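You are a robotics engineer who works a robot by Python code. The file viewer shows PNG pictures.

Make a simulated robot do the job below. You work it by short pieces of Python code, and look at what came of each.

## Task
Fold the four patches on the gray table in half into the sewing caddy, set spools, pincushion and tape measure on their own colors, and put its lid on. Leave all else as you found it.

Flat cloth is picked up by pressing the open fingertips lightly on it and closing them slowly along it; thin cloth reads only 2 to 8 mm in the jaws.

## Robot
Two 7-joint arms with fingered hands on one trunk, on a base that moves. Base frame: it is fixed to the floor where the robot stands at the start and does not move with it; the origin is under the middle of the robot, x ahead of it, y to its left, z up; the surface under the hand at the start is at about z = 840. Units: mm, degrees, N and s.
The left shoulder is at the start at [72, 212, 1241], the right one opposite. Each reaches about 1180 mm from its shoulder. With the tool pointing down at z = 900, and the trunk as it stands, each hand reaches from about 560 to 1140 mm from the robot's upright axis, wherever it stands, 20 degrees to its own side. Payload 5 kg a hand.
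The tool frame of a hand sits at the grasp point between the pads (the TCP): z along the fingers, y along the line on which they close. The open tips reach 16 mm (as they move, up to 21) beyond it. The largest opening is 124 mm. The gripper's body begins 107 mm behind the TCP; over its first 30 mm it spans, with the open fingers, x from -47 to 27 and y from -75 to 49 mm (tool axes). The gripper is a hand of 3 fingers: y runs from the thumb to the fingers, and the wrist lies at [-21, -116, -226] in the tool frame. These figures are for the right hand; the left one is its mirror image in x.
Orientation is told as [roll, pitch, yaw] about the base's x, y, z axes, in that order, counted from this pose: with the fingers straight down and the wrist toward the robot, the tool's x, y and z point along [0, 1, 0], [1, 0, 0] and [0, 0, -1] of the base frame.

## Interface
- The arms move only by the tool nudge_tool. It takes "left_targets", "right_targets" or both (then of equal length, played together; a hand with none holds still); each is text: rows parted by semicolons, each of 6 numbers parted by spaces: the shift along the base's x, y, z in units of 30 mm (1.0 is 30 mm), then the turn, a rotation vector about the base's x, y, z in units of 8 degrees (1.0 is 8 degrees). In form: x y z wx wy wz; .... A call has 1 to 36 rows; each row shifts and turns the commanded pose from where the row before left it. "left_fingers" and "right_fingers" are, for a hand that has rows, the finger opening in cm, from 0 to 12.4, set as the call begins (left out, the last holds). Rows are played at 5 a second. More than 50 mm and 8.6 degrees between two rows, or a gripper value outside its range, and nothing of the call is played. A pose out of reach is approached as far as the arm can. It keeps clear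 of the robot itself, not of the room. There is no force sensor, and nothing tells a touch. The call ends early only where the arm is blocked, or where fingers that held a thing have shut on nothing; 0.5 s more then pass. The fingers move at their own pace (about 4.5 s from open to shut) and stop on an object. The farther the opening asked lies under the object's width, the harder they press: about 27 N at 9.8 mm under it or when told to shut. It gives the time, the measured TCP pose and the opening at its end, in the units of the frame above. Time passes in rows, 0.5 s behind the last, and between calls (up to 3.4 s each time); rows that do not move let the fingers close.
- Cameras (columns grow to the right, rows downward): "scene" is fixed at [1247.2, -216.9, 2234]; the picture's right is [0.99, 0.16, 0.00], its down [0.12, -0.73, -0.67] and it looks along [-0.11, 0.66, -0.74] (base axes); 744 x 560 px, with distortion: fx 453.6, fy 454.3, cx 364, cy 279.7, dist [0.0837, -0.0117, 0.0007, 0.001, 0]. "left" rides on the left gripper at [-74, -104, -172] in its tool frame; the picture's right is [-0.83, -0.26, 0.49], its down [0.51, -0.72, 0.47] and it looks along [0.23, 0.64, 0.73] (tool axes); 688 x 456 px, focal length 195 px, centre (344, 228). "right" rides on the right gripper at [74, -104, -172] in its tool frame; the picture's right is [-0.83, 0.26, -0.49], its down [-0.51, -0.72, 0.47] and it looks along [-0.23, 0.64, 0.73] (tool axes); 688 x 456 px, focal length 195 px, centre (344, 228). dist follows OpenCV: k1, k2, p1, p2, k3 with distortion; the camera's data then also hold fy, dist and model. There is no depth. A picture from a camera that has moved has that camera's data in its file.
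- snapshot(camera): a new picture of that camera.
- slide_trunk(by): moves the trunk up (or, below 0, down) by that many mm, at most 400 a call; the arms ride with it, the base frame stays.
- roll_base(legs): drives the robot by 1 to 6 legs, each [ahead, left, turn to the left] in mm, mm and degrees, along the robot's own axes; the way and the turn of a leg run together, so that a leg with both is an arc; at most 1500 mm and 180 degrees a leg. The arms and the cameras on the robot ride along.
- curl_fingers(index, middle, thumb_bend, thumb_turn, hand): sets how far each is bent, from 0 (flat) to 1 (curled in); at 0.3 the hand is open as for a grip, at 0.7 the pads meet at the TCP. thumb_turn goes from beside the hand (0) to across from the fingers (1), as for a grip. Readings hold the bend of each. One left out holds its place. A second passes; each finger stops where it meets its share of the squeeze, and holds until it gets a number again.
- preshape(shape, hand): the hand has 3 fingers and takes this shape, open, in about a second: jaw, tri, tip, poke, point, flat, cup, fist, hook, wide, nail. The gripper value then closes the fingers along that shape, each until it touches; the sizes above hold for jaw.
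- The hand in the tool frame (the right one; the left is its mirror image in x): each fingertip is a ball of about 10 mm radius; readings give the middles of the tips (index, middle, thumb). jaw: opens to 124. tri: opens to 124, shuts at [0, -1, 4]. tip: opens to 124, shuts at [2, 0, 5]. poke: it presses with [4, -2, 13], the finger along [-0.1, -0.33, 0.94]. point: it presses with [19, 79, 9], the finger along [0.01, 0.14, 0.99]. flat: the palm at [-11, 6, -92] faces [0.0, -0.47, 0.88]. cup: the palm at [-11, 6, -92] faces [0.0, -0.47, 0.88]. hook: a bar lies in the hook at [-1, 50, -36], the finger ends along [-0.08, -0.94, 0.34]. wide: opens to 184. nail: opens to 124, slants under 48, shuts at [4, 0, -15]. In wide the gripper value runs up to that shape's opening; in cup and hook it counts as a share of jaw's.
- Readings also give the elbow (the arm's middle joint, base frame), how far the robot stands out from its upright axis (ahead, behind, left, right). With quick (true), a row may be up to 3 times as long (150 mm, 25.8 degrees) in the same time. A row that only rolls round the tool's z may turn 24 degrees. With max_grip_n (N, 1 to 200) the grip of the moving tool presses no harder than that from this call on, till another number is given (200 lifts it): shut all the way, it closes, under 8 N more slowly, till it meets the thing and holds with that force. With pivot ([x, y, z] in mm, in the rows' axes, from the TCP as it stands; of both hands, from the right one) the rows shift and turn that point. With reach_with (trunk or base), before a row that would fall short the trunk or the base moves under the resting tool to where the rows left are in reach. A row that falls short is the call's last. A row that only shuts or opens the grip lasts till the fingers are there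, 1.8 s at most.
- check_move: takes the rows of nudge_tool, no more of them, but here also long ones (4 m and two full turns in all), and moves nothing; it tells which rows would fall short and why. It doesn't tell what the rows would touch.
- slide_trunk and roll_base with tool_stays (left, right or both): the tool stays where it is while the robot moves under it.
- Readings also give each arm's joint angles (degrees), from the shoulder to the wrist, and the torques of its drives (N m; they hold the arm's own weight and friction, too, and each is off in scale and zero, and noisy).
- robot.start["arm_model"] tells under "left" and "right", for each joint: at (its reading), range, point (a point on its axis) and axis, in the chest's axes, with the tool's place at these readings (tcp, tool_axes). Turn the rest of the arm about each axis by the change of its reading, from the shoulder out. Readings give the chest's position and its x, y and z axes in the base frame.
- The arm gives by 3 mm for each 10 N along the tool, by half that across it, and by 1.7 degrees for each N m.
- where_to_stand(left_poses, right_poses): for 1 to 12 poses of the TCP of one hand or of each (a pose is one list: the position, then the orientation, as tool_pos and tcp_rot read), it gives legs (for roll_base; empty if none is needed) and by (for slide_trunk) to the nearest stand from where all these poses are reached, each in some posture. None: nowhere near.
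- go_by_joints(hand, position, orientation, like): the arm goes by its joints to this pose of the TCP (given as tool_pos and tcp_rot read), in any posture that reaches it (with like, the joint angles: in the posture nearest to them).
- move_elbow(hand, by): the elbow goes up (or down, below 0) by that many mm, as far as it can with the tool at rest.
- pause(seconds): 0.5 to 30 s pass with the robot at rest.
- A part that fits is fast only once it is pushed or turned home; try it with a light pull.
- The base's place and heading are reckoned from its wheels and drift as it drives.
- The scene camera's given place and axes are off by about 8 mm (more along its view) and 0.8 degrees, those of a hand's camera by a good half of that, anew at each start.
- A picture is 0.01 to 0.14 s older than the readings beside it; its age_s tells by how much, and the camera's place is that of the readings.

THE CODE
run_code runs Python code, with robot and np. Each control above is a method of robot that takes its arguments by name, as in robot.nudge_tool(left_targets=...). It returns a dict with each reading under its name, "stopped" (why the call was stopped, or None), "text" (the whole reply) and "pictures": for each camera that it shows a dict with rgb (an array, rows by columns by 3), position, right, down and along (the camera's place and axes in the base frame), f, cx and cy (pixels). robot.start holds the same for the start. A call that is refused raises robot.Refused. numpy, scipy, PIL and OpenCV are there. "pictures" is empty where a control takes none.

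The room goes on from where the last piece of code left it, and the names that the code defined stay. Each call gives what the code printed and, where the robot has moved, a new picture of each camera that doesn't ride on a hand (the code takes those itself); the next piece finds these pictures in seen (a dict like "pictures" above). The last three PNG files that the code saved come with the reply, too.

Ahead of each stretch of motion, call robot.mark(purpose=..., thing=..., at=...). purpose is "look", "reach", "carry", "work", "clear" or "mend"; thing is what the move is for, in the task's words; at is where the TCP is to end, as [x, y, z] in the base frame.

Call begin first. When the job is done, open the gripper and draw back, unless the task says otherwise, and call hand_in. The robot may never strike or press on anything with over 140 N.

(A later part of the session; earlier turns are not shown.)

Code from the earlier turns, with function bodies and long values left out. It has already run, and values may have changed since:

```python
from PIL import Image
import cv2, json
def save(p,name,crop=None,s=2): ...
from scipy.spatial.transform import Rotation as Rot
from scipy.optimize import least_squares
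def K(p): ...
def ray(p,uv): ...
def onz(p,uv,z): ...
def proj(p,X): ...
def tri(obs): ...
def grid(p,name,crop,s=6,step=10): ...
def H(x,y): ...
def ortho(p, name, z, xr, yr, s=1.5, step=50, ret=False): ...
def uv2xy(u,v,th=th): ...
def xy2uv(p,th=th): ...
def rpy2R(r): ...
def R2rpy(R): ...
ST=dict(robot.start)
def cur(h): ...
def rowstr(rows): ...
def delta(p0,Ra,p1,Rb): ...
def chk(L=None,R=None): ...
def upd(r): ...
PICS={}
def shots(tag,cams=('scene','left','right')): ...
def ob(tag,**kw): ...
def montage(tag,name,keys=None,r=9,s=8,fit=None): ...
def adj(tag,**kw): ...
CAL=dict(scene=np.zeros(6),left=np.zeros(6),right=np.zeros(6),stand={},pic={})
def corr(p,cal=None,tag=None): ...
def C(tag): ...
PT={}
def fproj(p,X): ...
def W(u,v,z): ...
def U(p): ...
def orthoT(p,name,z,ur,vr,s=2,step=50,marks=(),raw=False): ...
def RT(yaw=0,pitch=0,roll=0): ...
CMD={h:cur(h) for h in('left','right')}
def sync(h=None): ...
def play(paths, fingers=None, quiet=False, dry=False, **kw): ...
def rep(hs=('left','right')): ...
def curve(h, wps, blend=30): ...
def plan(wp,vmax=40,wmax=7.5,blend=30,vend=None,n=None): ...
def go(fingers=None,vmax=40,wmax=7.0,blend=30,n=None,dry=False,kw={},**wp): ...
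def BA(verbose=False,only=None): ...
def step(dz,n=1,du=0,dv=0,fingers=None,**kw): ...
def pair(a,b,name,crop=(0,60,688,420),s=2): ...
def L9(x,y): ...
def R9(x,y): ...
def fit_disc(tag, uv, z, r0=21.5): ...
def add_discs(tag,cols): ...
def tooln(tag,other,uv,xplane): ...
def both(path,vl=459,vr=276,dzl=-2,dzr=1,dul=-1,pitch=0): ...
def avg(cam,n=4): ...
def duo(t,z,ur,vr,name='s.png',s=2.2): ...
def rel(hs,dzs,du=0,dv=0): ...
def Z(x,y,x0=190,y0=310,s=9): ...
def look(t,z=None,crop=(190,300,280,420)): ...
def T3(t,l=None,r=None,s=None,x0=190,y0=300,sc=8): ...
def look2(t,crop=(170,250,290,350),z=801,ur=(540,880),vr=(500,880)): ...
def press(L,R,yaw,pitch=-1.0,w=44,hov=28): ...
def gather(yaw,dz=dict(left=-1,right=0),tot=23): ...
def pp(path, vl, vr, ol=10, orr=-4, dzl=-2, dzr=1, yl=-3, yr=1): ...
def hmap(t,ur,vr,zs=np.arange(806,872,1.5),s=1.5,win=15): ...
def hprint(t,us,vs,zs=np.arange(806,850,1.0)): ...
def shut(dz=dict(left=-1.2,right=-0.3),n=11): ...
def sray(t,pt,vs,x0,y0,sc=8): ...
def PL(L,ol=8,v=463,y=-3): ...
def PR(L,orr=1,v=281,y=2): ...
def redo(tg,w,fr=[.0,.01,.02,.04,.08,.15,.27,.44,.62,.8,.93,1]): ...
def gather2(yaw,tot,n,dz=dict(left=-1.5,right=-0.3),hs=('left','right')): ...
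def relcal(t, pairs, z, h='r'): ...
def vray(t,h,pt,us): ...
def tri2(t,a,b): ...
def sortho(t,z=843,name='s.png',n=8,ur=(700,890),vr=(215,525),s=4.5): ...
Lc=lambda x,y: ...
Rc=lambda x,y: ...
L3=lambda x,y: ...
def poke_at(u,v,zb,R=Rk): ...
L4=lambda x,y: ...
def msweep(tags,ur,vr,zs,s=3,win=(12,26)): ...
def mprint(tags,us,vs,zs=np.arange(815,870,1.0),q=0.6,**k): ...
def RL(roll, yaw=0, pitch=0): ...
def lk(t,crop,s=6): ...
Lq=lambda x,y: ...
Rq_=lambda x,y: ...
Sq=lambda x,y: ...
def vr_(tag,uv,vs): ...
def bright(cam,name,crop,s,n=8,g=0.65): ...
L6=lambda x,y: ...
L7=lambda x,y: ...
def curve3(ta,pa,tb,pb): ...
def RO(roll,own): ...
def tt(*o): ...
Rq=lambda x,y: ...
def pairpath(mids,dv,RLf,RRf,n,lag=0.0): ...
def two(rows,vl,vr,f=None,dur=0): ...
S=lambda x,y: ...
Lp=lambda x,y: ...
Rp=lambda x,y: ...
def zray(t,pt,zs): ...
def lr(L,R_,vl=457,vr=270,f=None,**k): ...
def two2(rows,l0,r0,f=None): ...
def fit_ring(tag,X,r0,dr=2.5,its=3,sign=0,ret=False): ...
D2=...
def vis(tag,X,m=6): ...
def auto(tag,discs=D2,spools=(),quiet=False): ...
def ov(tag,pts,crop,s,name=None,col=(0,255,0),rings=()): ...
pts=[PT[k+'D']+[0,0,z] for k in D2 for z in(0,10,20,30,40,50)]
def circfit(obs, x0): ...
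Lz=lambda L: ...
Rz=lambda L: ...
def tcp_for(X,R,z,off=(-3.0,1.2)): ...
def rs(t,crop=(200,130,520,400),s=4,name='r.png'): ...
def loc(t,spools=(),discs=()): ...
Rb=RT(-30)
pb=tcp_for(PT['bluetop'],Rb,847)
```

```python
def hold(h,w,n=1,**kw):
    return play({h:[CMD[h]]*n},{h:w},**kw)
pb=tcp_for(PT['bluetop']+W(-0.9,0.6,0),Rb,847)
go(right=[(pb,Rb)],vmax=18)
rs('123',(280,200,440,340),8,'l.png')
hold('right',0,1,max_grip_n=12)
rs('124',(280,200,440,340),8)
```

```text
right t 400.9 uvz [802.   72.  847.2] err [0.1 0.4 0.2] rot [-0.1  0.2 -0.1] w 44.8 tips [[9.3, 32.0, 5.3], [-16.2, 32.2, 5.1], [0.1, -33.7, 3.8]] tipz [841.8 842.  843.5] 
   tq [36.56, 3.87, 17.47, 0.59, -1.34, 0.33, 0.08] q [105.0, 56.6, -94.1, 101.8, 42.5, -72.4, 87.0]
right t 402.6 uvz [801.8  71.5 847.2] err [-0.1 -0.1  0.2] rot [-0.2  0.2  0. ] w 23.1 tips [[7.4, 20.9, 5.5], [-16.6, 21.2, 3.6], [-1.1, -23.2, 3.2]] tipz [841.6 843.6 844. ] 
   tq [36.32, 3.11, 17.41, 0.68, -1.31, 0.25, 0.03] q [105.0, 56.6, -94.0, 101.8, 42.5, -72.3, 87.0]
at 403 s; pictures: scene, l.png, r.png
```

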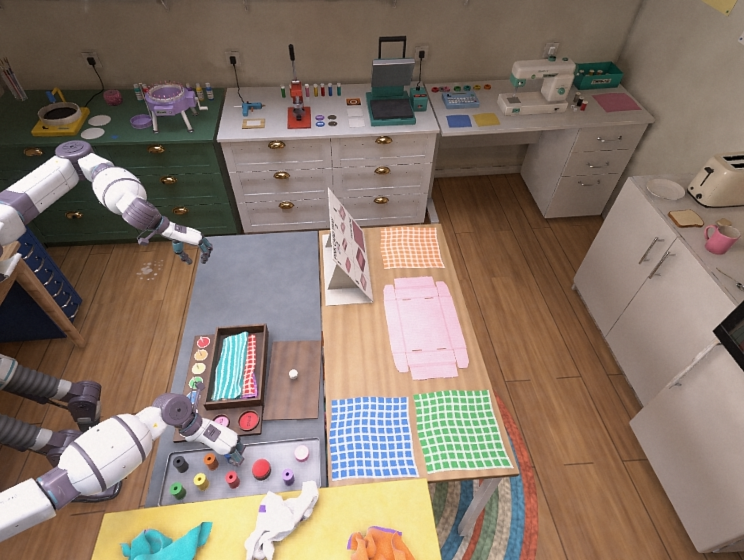

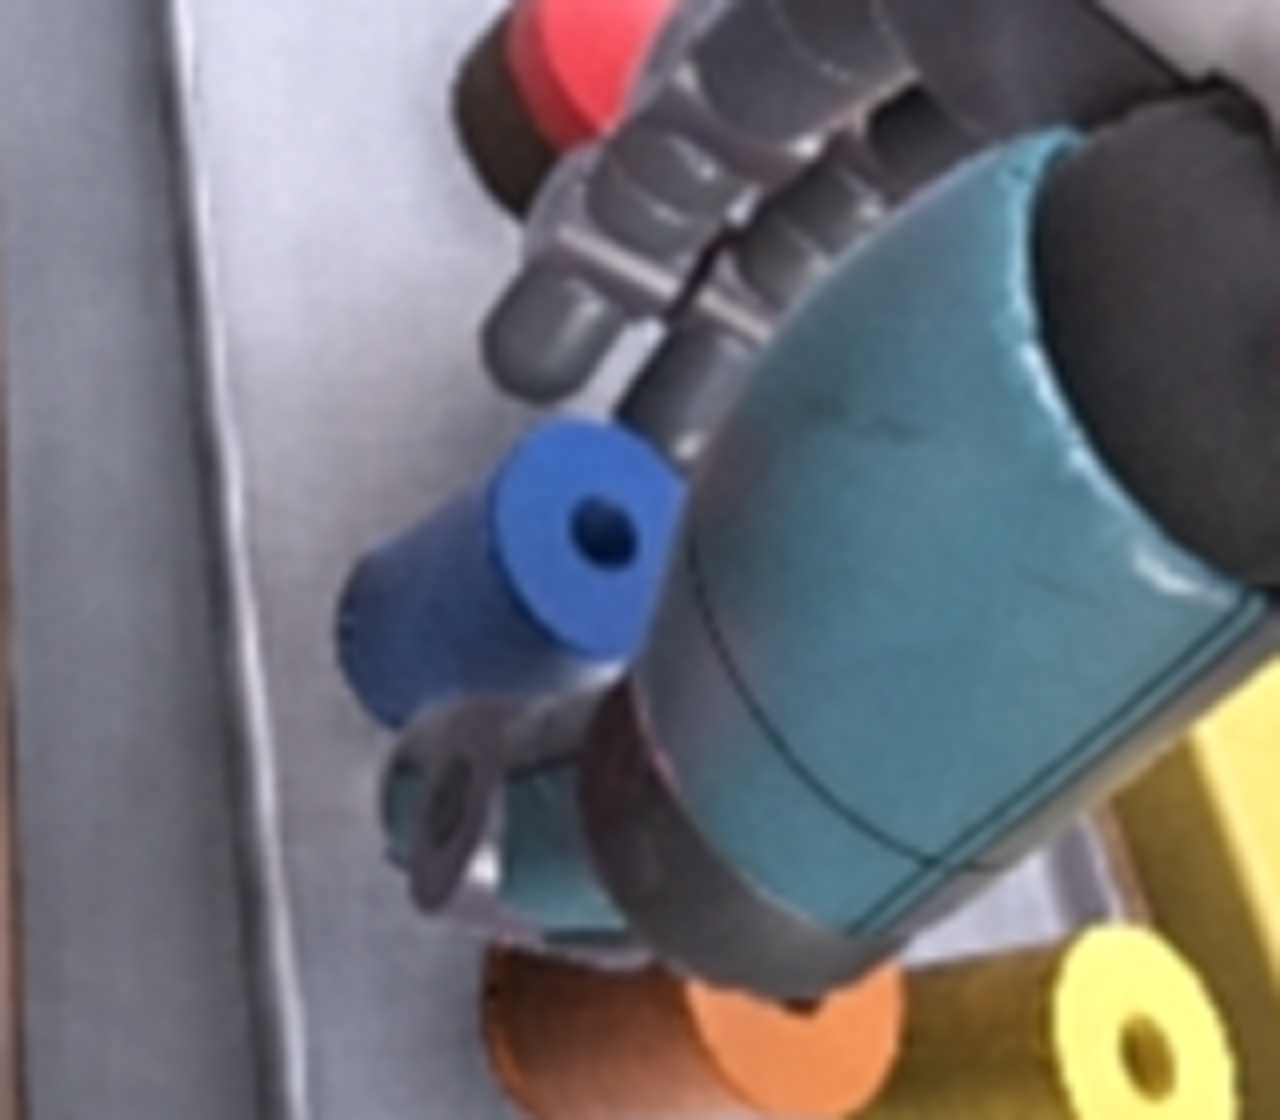

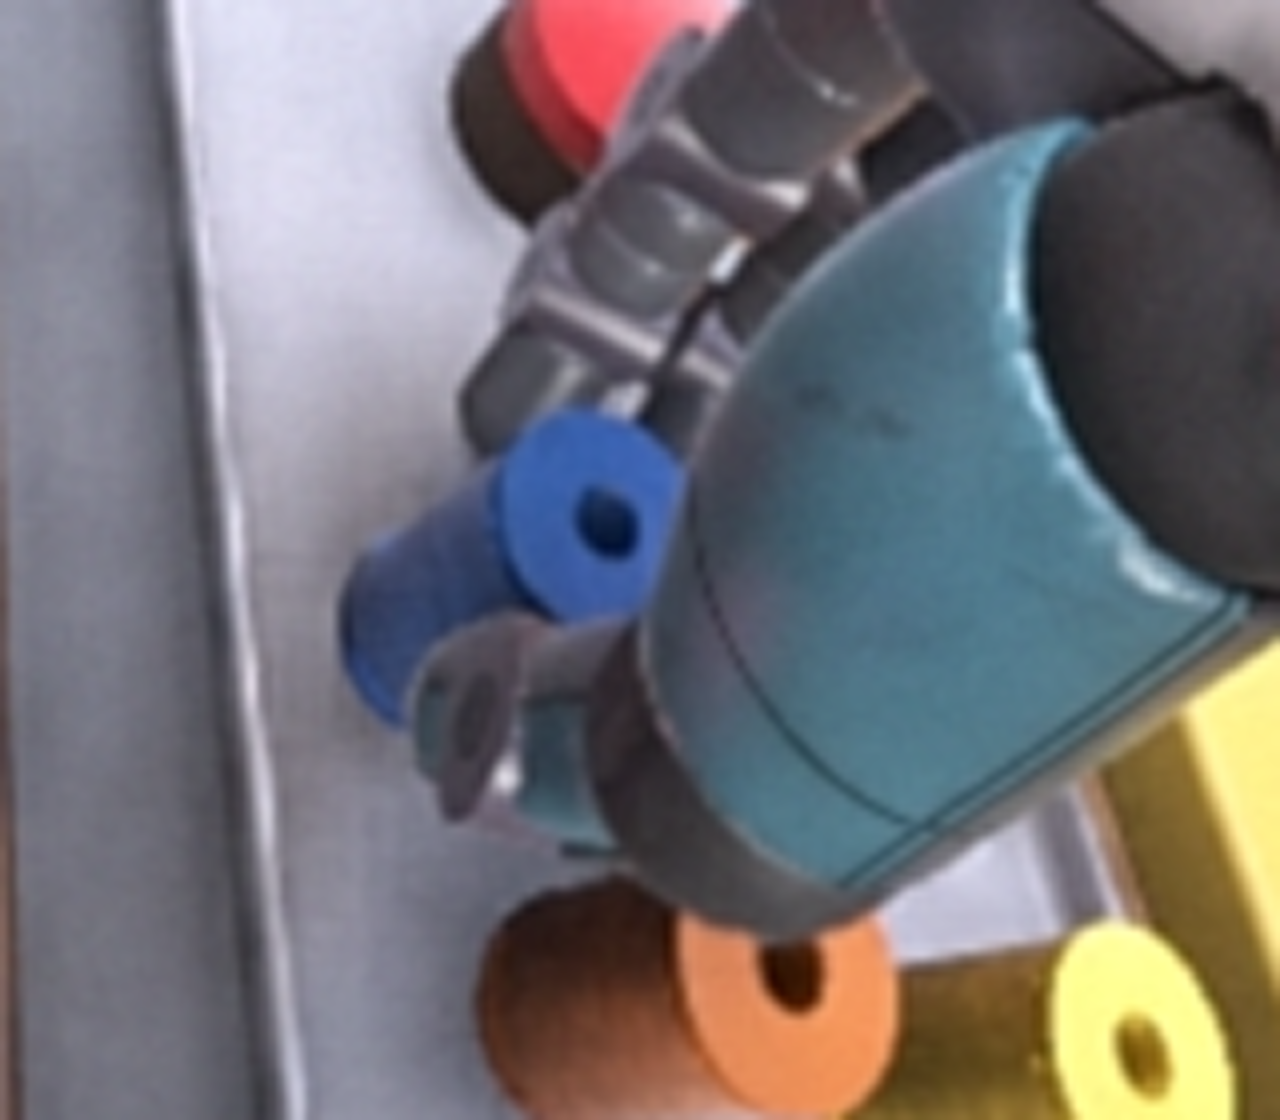

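```python
def posefit(t,obs,prior=(2.5,2.5,2.5,.2,.2,.2)):
    X=np.array([x for x,u in obs]);Uv=np.array([u for x,u in obs])
    def f(e):
        CAL['pic'][t]=e;return np.r_[((fproj(C(t),X)-Uv)/0.25).ravel(),e/np.array(prior)]
    s=least_squares(f,np.zeros(6),loss='soft_l1');CAL['pic'][t]=s.x
    print(t,'n',len(obs),'pose err',np.round(U(s.x[:3]),2),np.round(s.x[3:],2),'rms',round(np.sqrt(np.mean((fproj(C(t),X)-Uv)**2)),2));return s.x
def feats(t,spools=(),discs=(),tol=4):
    o=[]
    for k in spools:
        if not vis(t,PT[k+'top'],10):continue
        try:
            u,r_,n,e,X=fit_ring(t,PT[k+'top'],5,3.5,sign=1,its=2);u,r_,n,e,X=fit_ring(t,X,5,2.2,sign=1)
            if e<0.2 and abs(r_-4.85)<0.5 and np.linalg.norm(X-PT[k+'top'])<tol:o.append((PT[k+'top'],u,k))
        except Exception: pass
    for k in discs:
        if not vis(t,PT[k+'D'],3):continue
        try:
            u,rad,n,e=fit_disc(t,proj(C(t),PT[k+'D'])[0],PT[k+'D'][2])
            if n>36 and e<0.25 and abs(rad-22.7)<0.8 and np.linalg.norm(onz(C(t),u,PT[k+'D'][2])-PT[k+'D'])<tol+2:o.append((PT[k+'D'],u,k+'D'))
        except Exception: pass
    print(t,[k for _,_,k in o]);return [(a,b) for a,b,_ in o]
TRAY=['blue','orange','red','yellow','black','green','purple']
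e=posefit('123r',feats('123r',TRAY,D2))
def inhand(t,X):
    q=PICS[t];e=CAL['pic'][t];return q['tR'].T@(X-q['tp']-e[:3])
bot=PT['bluetop']-[0,0,50]
OFF=inhand('123r',bot);print('bottom in tool',OFF,'top',inhand('123r',PT['bluetop']))
def place_tcp(k,R,zbot,off,e=np.zeros(3)):
    return np.r_[PT[k+'D'][:2],zbot]-R@off-e
Rp_=RT(0)
ph=place_tcp('blue',Rp_,862,OFF);print(U(ph))
robot.mark(purpose='carry',thing='blue spool',at=(ph-[0,0,47]).tolist())
go(right=[(pb+[0,0,45],Rb),(W(760,130,935),RT(-20)),(ph+W(12,-25,22),RT(-2)),(ph,Rp_)],vmax=30,blend=30)
rs('125',(100,100,560,456),3)
save(PICS['125r'],'l.png',(280,220,420,360),8)
e=posefit('125r',feats('125r',[],D2))
```

```text
123r ['blue', 'yellow', 'green', 'purple']
123r n 4 pose err [0.6 0.  0.3] [-0.1 -0.   0.1] rms 0.08
bottom in tool [-3.6  2.  45.6] top [-3.8  1.8 -4.4]
[651.9 280.3 907.6]
right t 405.7 uvz [651.9 280.5 907.7] err [0.  0.2 0.1] rot [ 0.1  0.2 -0. ] w 22.8 tips [[8.8, 20.5, 4.6], [-15.7, 20.2, 3.5], [-0.3, -22.2, 2.6]] tipz [903.1 904.1 905.2] 
   tq [32.93, 1.26, 15.58, 1.84, -1.16, 0.31, -0.17] q [107.6, 53.0, -94.2, 127.9, 41.5, -76.9, 82.3]
125r ['blackD', 'purpleD', 'blueD', 'greenD', 'yellowD', 'orangeD', 'redD']
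125r n 7 pose err [-0.2 -0.9  0.3] [ 0.  0. -0.] rms 0.07
at 406 s; pictures: scene, r.png, l.png
```

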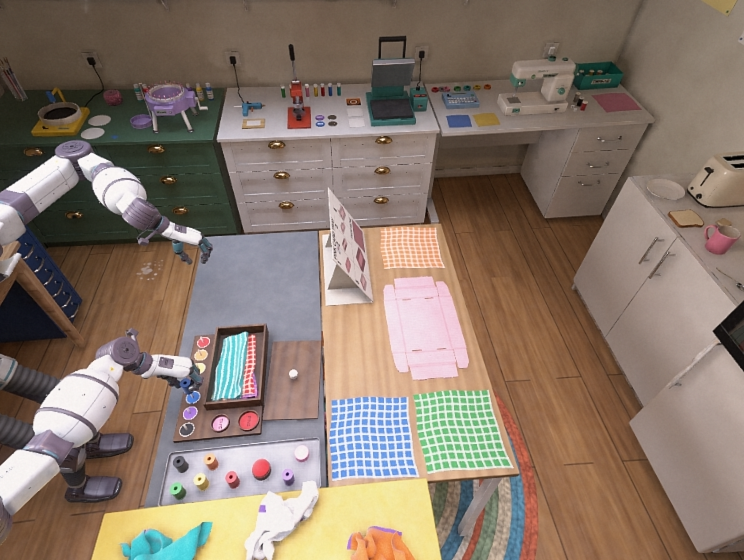

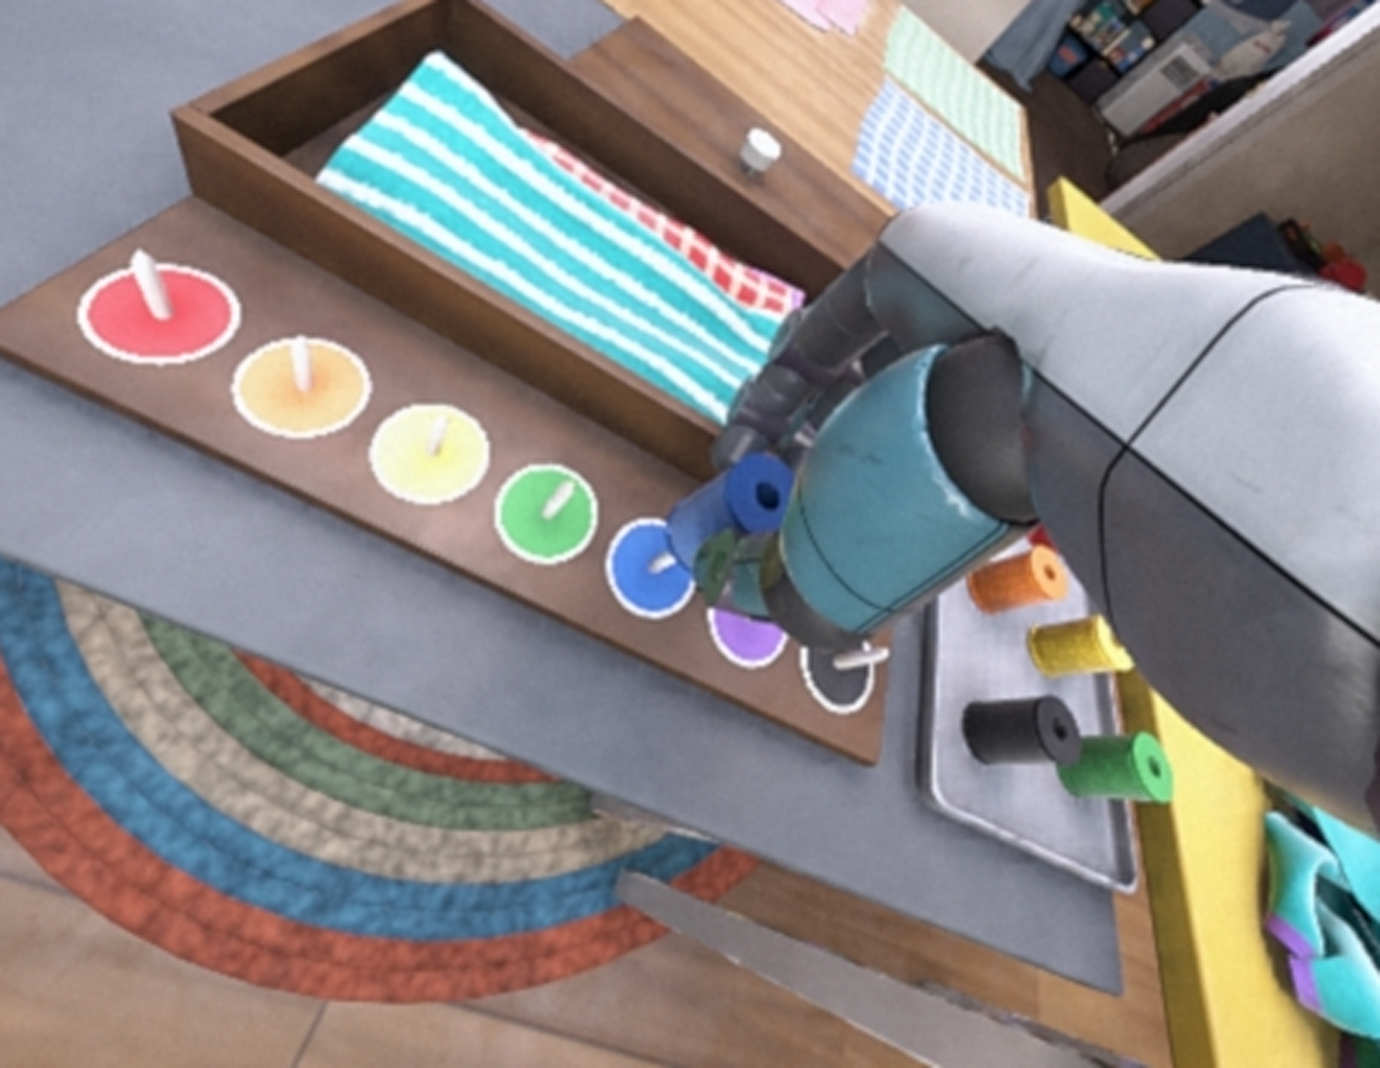

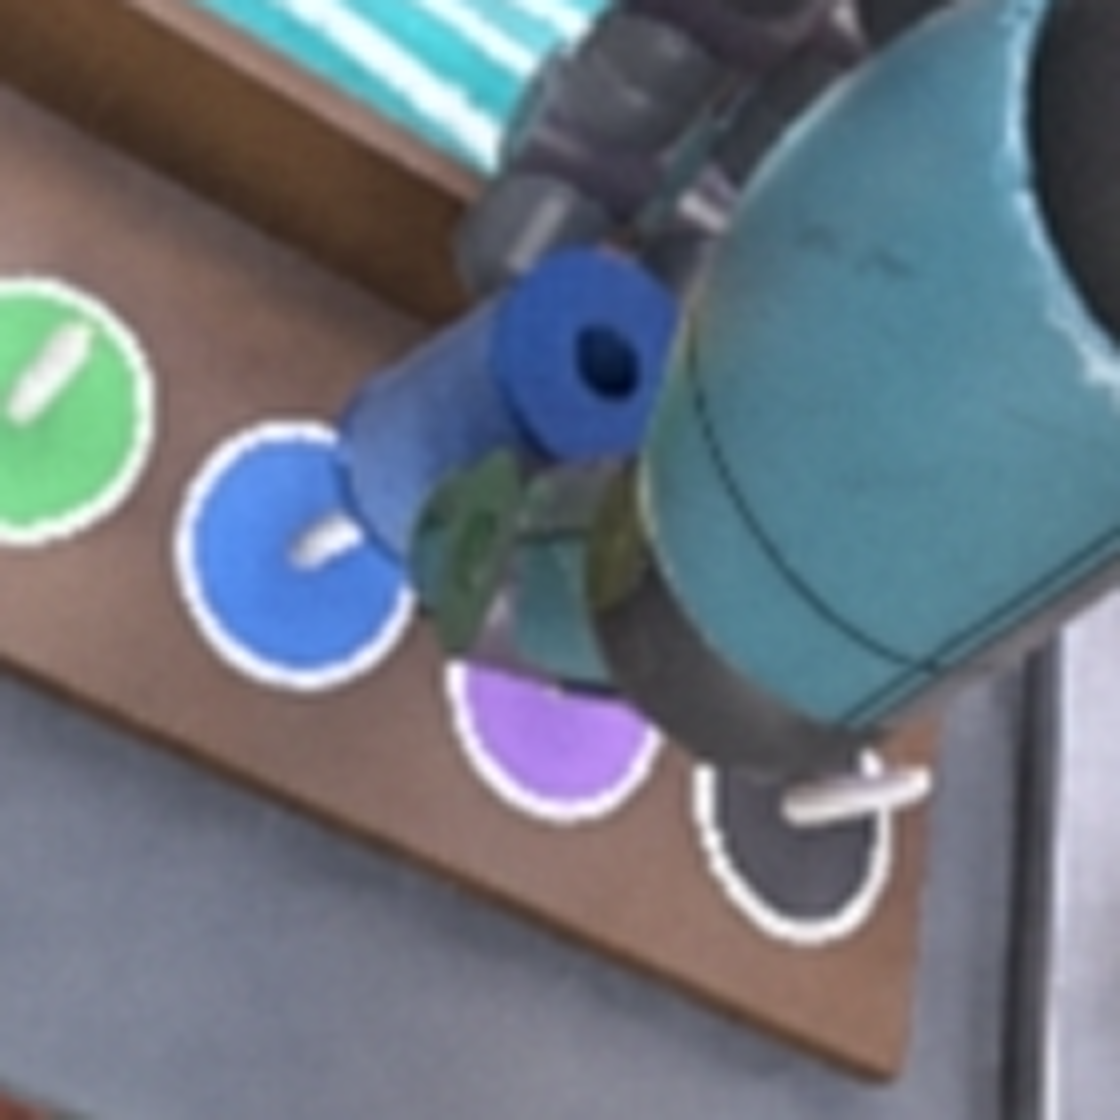

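```python
E=CAL['pic']['125r'][:3].copy()
q=PICS['125r'];Xb=q['tp']+E+q['tR']@OFF
ov('125r',[PT[k+'D']+[0,0,z] for k in D2 for z in(0,37)],(280,220,420,360),8,'l.png',rings=[(Xb,16),(Xb+[0,0,50],16)])
pd=place_tcp('blue',Rp_,815,OFF,E)
go(right=[(pd+[0,0,40],Rp_),(pd,Rp_)],vmax=12,blend=4)
rs('126',(280,220,420,360),8)
```

```text
right t 407.2 uvz [652.2 280.9 859.7] err [ 0.1 -0.3 -0.6] rot [ 0.1  0.2 -0. ] w 22.8 tips [[8.8, 20.5, 4.6], [-15.7, 20.2, 3.5], [-0.3, -22.2, 2.6]] tipz [855.1 856.1 857.2] 
   tq [32.87, 1.76, 15.51, 2.26, -1.41, 0.38, 0.06] q [104.0, 52.2, -96.5, 125.9, 36.4, -74.5, 84.0]
at 407 s; pictures: scene, l.png, r.png
```

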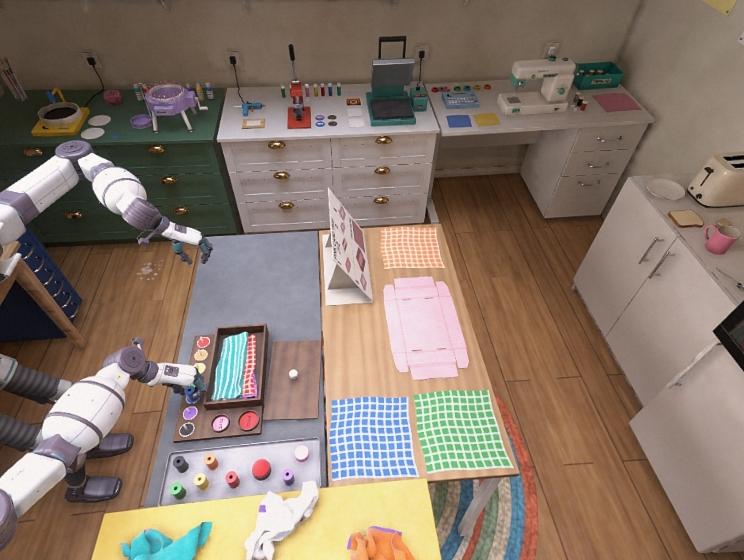

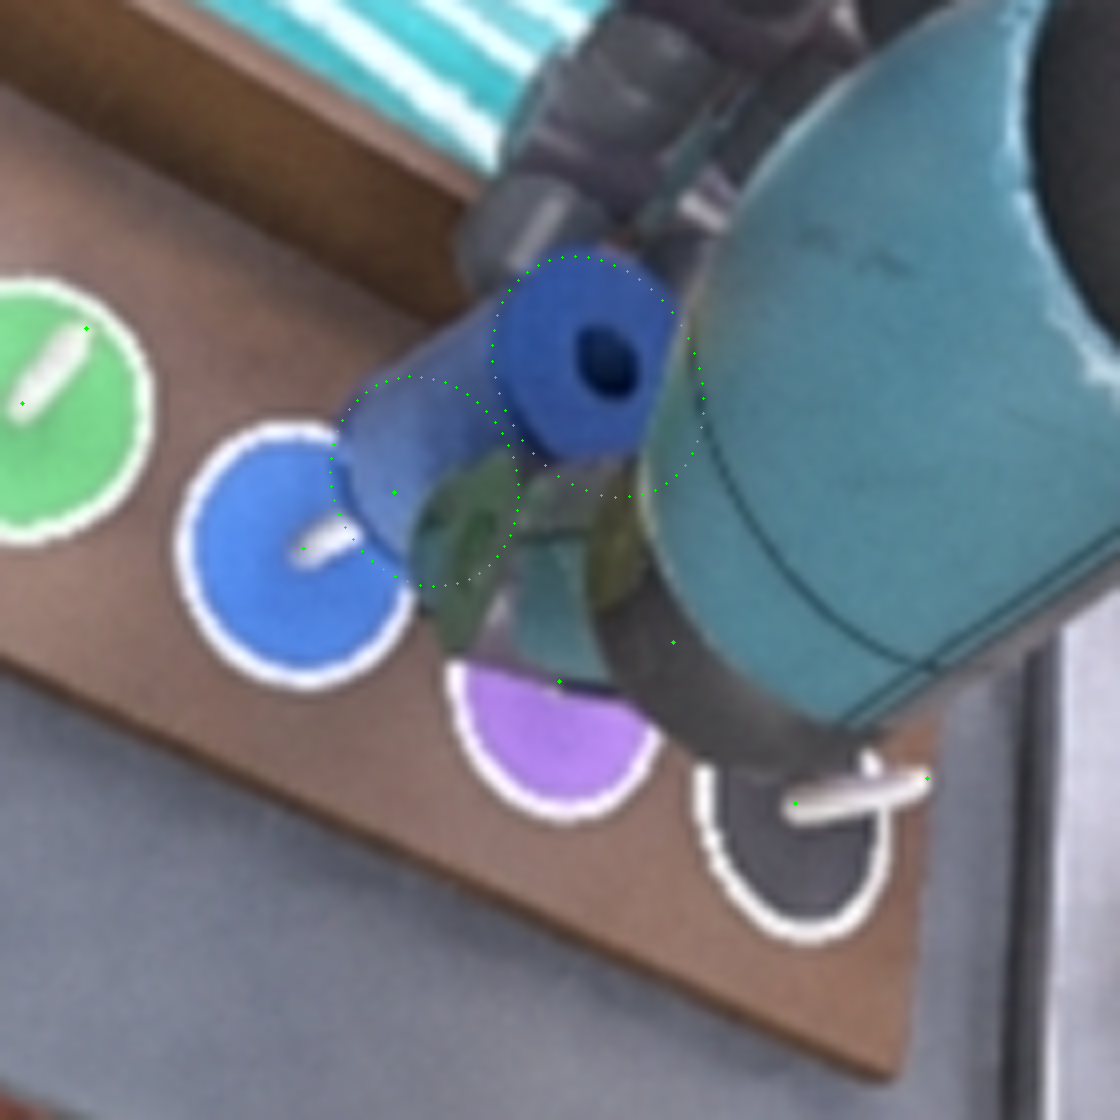

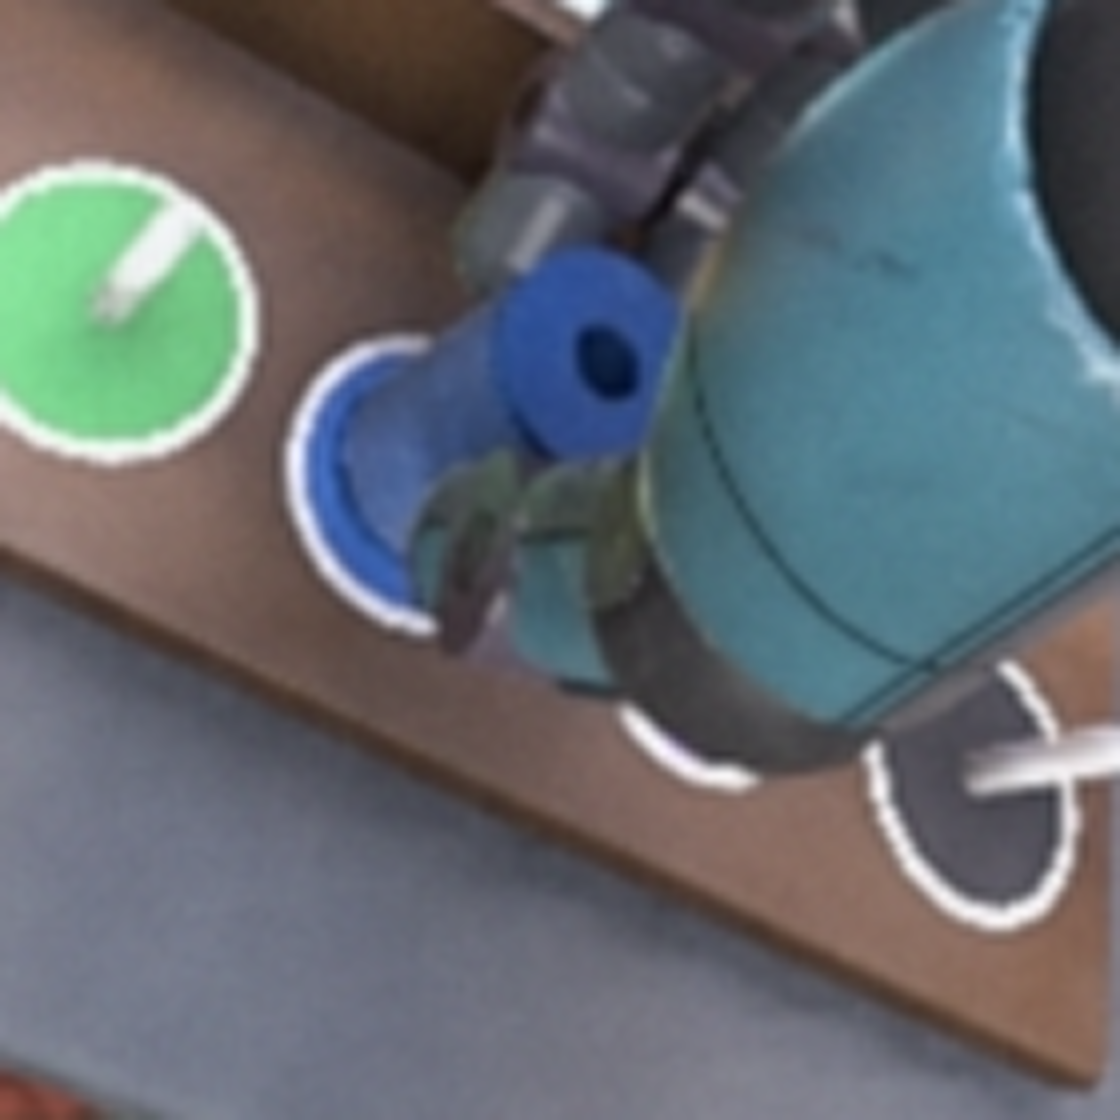

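```python
TRAY=['orange','red','yellow','black','green','purple'];FREE=[k for k in D2 if k!='blue'];EP=W(-0.2,-0.7,0.3);EG=W(0.6,-0.2,0.3)
def rows_to(h,wps,nhold=0,vmax=38,blend=30,wmax=6.5,slow_end=None):
    L=[CMD[h]]*nhold
    pl=plan({h:wps},vmax,wmax,blend)[h]
    if slow_end:
        # re-time so that the last slow_end[0] mm take at most slow_end[1] mm a row
        d=plan({h:wps},vmax,wmax,blend,n=400)[h];P=np.array([CMD[h][0]]+[p for p,_ in d]);Rs=[CMD[h][1]]+[R for _,R in d]
        ds=np.maximum(np.linalg.norm(np.diff(P,axis=0),axis=1),[np.degrees(Rot.from_matrix(Rs[i+1]@Rs[i].T).magnitude())*vmax/wmax for i in range(len(d))])+1e-9
        s=np.r_[0,np.cumsum(ds)];T=s[-1];sm=(s[1:]+s[:-1])/2
        v=np.minimum(vmax,np.sqrt(8**2+2*9*sm));rem=T-sm
        v=np.minimum(v,np.where(rem<slow_end[0],slow_end[1],np.sqrt(slow_end[1]**2+2*8*np.maximum(0,rem-slow_end[0]))))
        v=np.minimum(v,np.sqrt(3**2+2*5*rem))
        t=np.r_[0,np.cumsum(ds/v)];n=int(np.ceil(t[-1]));idx=np.searchsorted(t,np.arange(1,n+1)/n*t[-1]-1e-9).clip(1,len(d))
        pl=[(P[i],Rs[i]) for i in idx]
    return L+pl
def run(h,L,w=None,**kw):
    c=play({h:L},dry=True)
    if 'every row' not in c or len(L)>36: raise RuntimeError(c+' rows %d'%len(L))
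    r=play({h:L},None if w is None else{h:w},**kw)
    if r['stopped']: raise RuntimeError('stopped')
    return r
TAG=[127]
def pic(crop=(250,190,450,370),s=5):
    t=str(TAG[0]);TAG[0]+=1;shots(t,('scene','right'));CAL['pic'][t+'r']=np.zeros(6)
    return t+'r',cv2.resize(np.asarray(PICS[t+'r']['rgb']).astype(np.uint8)[crop[1]:crop[3],crop[0]:crop[2]],None,fx=s,fy=s,interpolation=cv2.INTER_CUBIC)
def holepix(t):
    q=PICS[t];e=CAL['pic'][t];X=q['tp']+e[:3]+q['tR']@np.array([-3.5,2.5,-4.4])
    u,r_,n,er,X=fit_ring(t,X,5,3.5,sign=1,its=2);u,r_,n,er,X=fit_ring(t,X,5,2.2,sign=1);return inhand(t,X),r_,er
def spool(k,yaw,pyaw=0,last=None):
    global OFF
    R=RT(yaw);pg=tcp_for(PT[k+'top']-EG,R,847,(-3.4,2.2));p0,R0_=CMD['right']
    robot.mark(purpose='reach',thing=k+' spool',at=pg.tolist())
    run('right',rows_to('right',[(p0+[0,0,52],R0_),(pg+[0,0,62],R),(pg,R)],nhold=3,blend=28,slow_end=(25,14)),46)
    t1,i1=pic();f=feats(t1,TRAY,FREE);posefit(t1,f)
    OFF=inhand(t1,PT[k+'top']-[0,0,50]);h0=holepix(t1);print('bottom in tool',OFF,'hole',h0)
    if np.linalg.norm(OFF[:2]-[-3.4,2.2])>3 or np.linalg.norm(h0[0][:2]-OFF[:2])>2: Image.fromarray(i1).save('r.png');raise RuntimeError('off')
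    hold('right',0,1,max_grip_n=12)
    t2,i2=pic();h1=holepix(t2);print('hole after',h1)
    if not(19<ST['right_width']<28) or np.linalg.norm(h1[0][:2]-h0[0][:2])>3: Image.fromarray(np.hstack([i1,i2])).save('r.png');raise RuntimeError('grip')
    OFF[:2]+=0.4*(h1[0]-h0[0])[:2];TRAY.remove(k)
    Rq=RT(pyaw);pd=place_tcp(k,Rq,814.5,OFF,EP)
    robot.mark(purpose='carry',thing=k+' spool',at=pd.tolist())
    run('right',rows_to('right',[(pg+[0,0,92],R),(pd+[0,0,82],Rq),(pd,Rq)],blend=24,slow_end=(52,13)))
    t3,i3=pic();FREE.remove(k);posefit(t3,feats(t3,[],FREE));h2=holepix(t3);print('hole on peg',h2)
    Image.fromarray(np.hstack([i2,i3])[:,:,:]).resize((1600,720)).save('r.png')
    return np.linalg.norm(h2[0]-h1[0])
print(spool('orange',0))
```

```text
right t 412.3 uvz [745.3  56.6 846.8] err [-0.4  0.  -0.2] rot [ 0.1  0.2 -0. ] w 46.9 tips [[7.4, 32.2, 4.4], [-15.4, 33.1, 4.8], [0.3, -34.5, 3.1]] tipz [842.3 841.8 843.8] 
   tq [30.37, 5.03, 17.31, 1.21, -0.94, 0.87, 0.05] q [104.6, 67.9, -95.4, 108.8, 48.4, -51.1, 57.5]
127r ['orange', 'black', 'green', 'blackD', 'purpleD']
127r n 5 pose err [-0.8  0.1  1.2] [0.1 0.1 0.8] rms 0.76
bottom in tool [-3.9  4.1 45.9] hole (array([-2.5,  3.2, -4.4]), np.float64(4.94419726950171), np.float64(0.11545323184336187))
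right t 414.1 uvz [745.2  56.6 846.9] err [-0.5  0.1 -0.1] rot [ 0.1  0.2 -0. ] w 22.0 tips [[8.5, 16.9, 4.7], [-16.4, 18.4, 3.8], [-0.9, -26.3, 4.7]] tipz [842.2 843.  842.3] 
   tq [30.45, 4.28, 17.76, 0.78, -0.73, 0.68, 0.03] q [104.6, 67.9, -95.4, 108.8, 48.5, -51.1, 57.5]
hole after (array([-4. , -0.1, -4.4]), np.float64(4.914176782208012), np.float64(0.04661284255677778))
Traceback (most recent call last):
  File "code224", line 47, in <module>
    print(spool('orange',0))
          ~~~~~^^^^^^^^^^^^
  File "code224", line 39, in spool
    if not(19<ST['right_width']<28) or np.linalg.norm(h1[0][:2]-h0[0][:2])>3: Image.fromarray(np.hstack([i1,i2])).save('r.png');raise RuntimeError('grip')
                                                                                                                                ^^^^^^^^^^^^^^^^^^^^^^^^^^
RuntimeError: grip
at 414 s; pictures: scene, r.png
```

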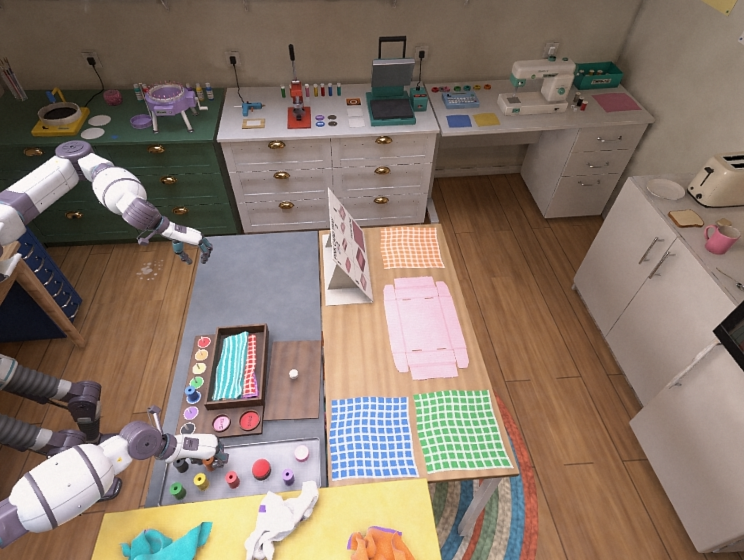

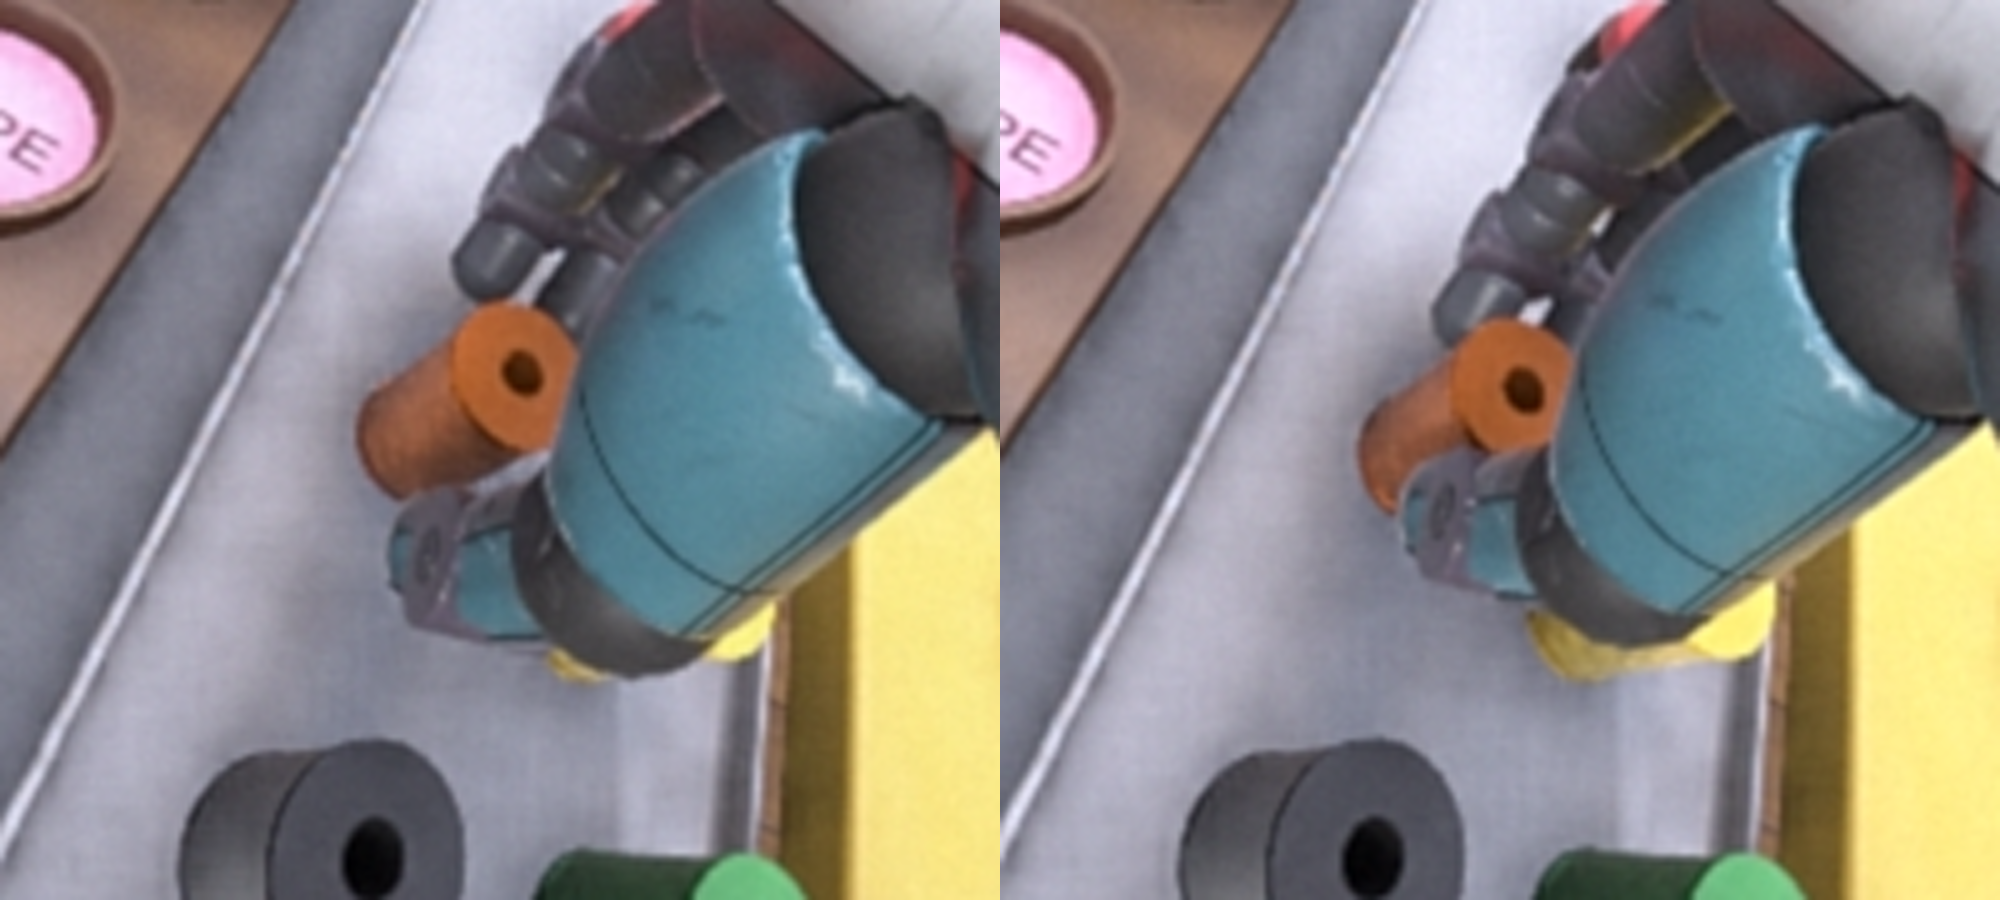

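```python
def fit_bottom(t,top,b0,dr=4.5):
    q=PICS[t];e=CAL['pic'][t];c=C(t);im=np.asarray(q['rgb']).astype(np.float32)
    Wd=lambda x:q['tp']+e[:3]+np.atleast_2d(x)@q['tR'].T
    cam=q['tR'].T@(c['position']-q['tp']-e[:3]);b=np.array(b0,float)
    for it in range(4):
        d=cam[:2]-b[:2];a0=np.arctan2(d[1],d[0]);at=a0+np.arccos(16/np.linalg.norm(d))
        S_=[(1.0,a) for a in np.linspace(np.radians(-28),at,16)]+[(f,at) for f in np.linspace(0.55,0.95,6)]
        A=[];y=[];rr=np.arange(-dr,dr+.01,0.1) if it==0 else np.arange(-2.5,2.51,0.1)
        for f,a in S_:
            n=np.array([np.cos(a),np.sin(a),0]);P=top+(b-top)*f+np.outer(16+rr,n)
            u=fproj(c,Wd(P)).astype(np.float32);v=cv2.remap(im,u[:,:1],u[:,1:],cv2.INTER_CUBIC)[:,0]
            m=np.convolve(np.linalg.norm(np.diff(v,axis=0),axis=1),np.ones(5),'same');i=np.argmax(m)
            w=np.where((m>0.5*m[i])&(abs(np.arange(len(m))-i)<12),m,0);A.append(n[:2]*f);y.append(w@(rr[1:]+rr[:-1])/2/w.sum())
        A=np.array(A);y=np.array(y);s=least_squares(lambda x:np.r_[A@x-y,x*0.05],[0,0],loss='cauchy',f_scale=0.3);b[:2]+=s.x
    return np.round(b,1),round(float(np.median(abs(s.fun[:-2]))),2)
for t in['123r','124r','125r','126r']:
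    CAL['pic'].setdefault(t,np.zeros(6));h=holepix(t)[0];print(t,np.round(h,1),fit_bottom(t,h,h+[0,0,50]))
for t in['127r','128r']:
    CAL['pic'][t]=np.zeros(6);h=holepix(t)[0];print(t,np.round(h,1),fit_bottom(t,h,h+[0,0,50]))
for X,u in feats('127r',TRAY,FREE):print(np.round(U(X)),np.round(proj(C('127r'),X)[0]-u,2),np.round(u))
```

```text
123r [-3.9  2.  -4.4] (array([-4.4,  2.2, 45.6]), 0.11)
124r [-4.   3.5 -4.4] (array([-4.3,  3.1, 45.6]), 0.13)
125r [-3.9  3.6 -4.4] (array([-3.4,  3.7, 45.6]), 0.46)
126r [-4.1  3.4 -4.4] (array([ 2.8,  2.4, 45.6]), 0.18)
127r [-2.6  3.2 -4.4] (array([-3.1,  2.8, 45.6]), 0.09)
128r [-4.  -0.1 -4.4] (array([-5. , -0.3, 45.6]), 0.1)
127r ['orange', 'black', 'green', 'blackD', 'purpleD']
[748.  53. 852.] [1.3 0.2] [354. 264.]
[661.  55. 852.] [1.8 0. ] [324. 361.]
[668. -20. 852.] [1.7 0.2] [401. 383.]
[654. 167. 815.] [-2.5  4.5] [173. 311.]
[654. 222. 815.] [-4.5  4.2] [ 91. 278.]
at 414 s; pictures: none, as the robot has not moved
```

```python
ov('128r',[PT[k+'D']+[0,0,z] for k in D2 for z in(0,37)]+[PT[k+'top'] for k in TRAY],(0,100,460,420),3,'r.png',rings=[(PT[k+'D'],22.7) for k in D2])
a=PICS['121s']['rgb'].astype(float);b=PICS['128s']['rgb'].astype(float)
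cr=lambda x:x[315:460,160:300]
save(np.hstack([cr(PICS['122s']['rgb']),cr(PICS['128s']['rgb'])]),'s.png',None,6)
```

```text
at 414 s; pictures: r.png, s.png
```

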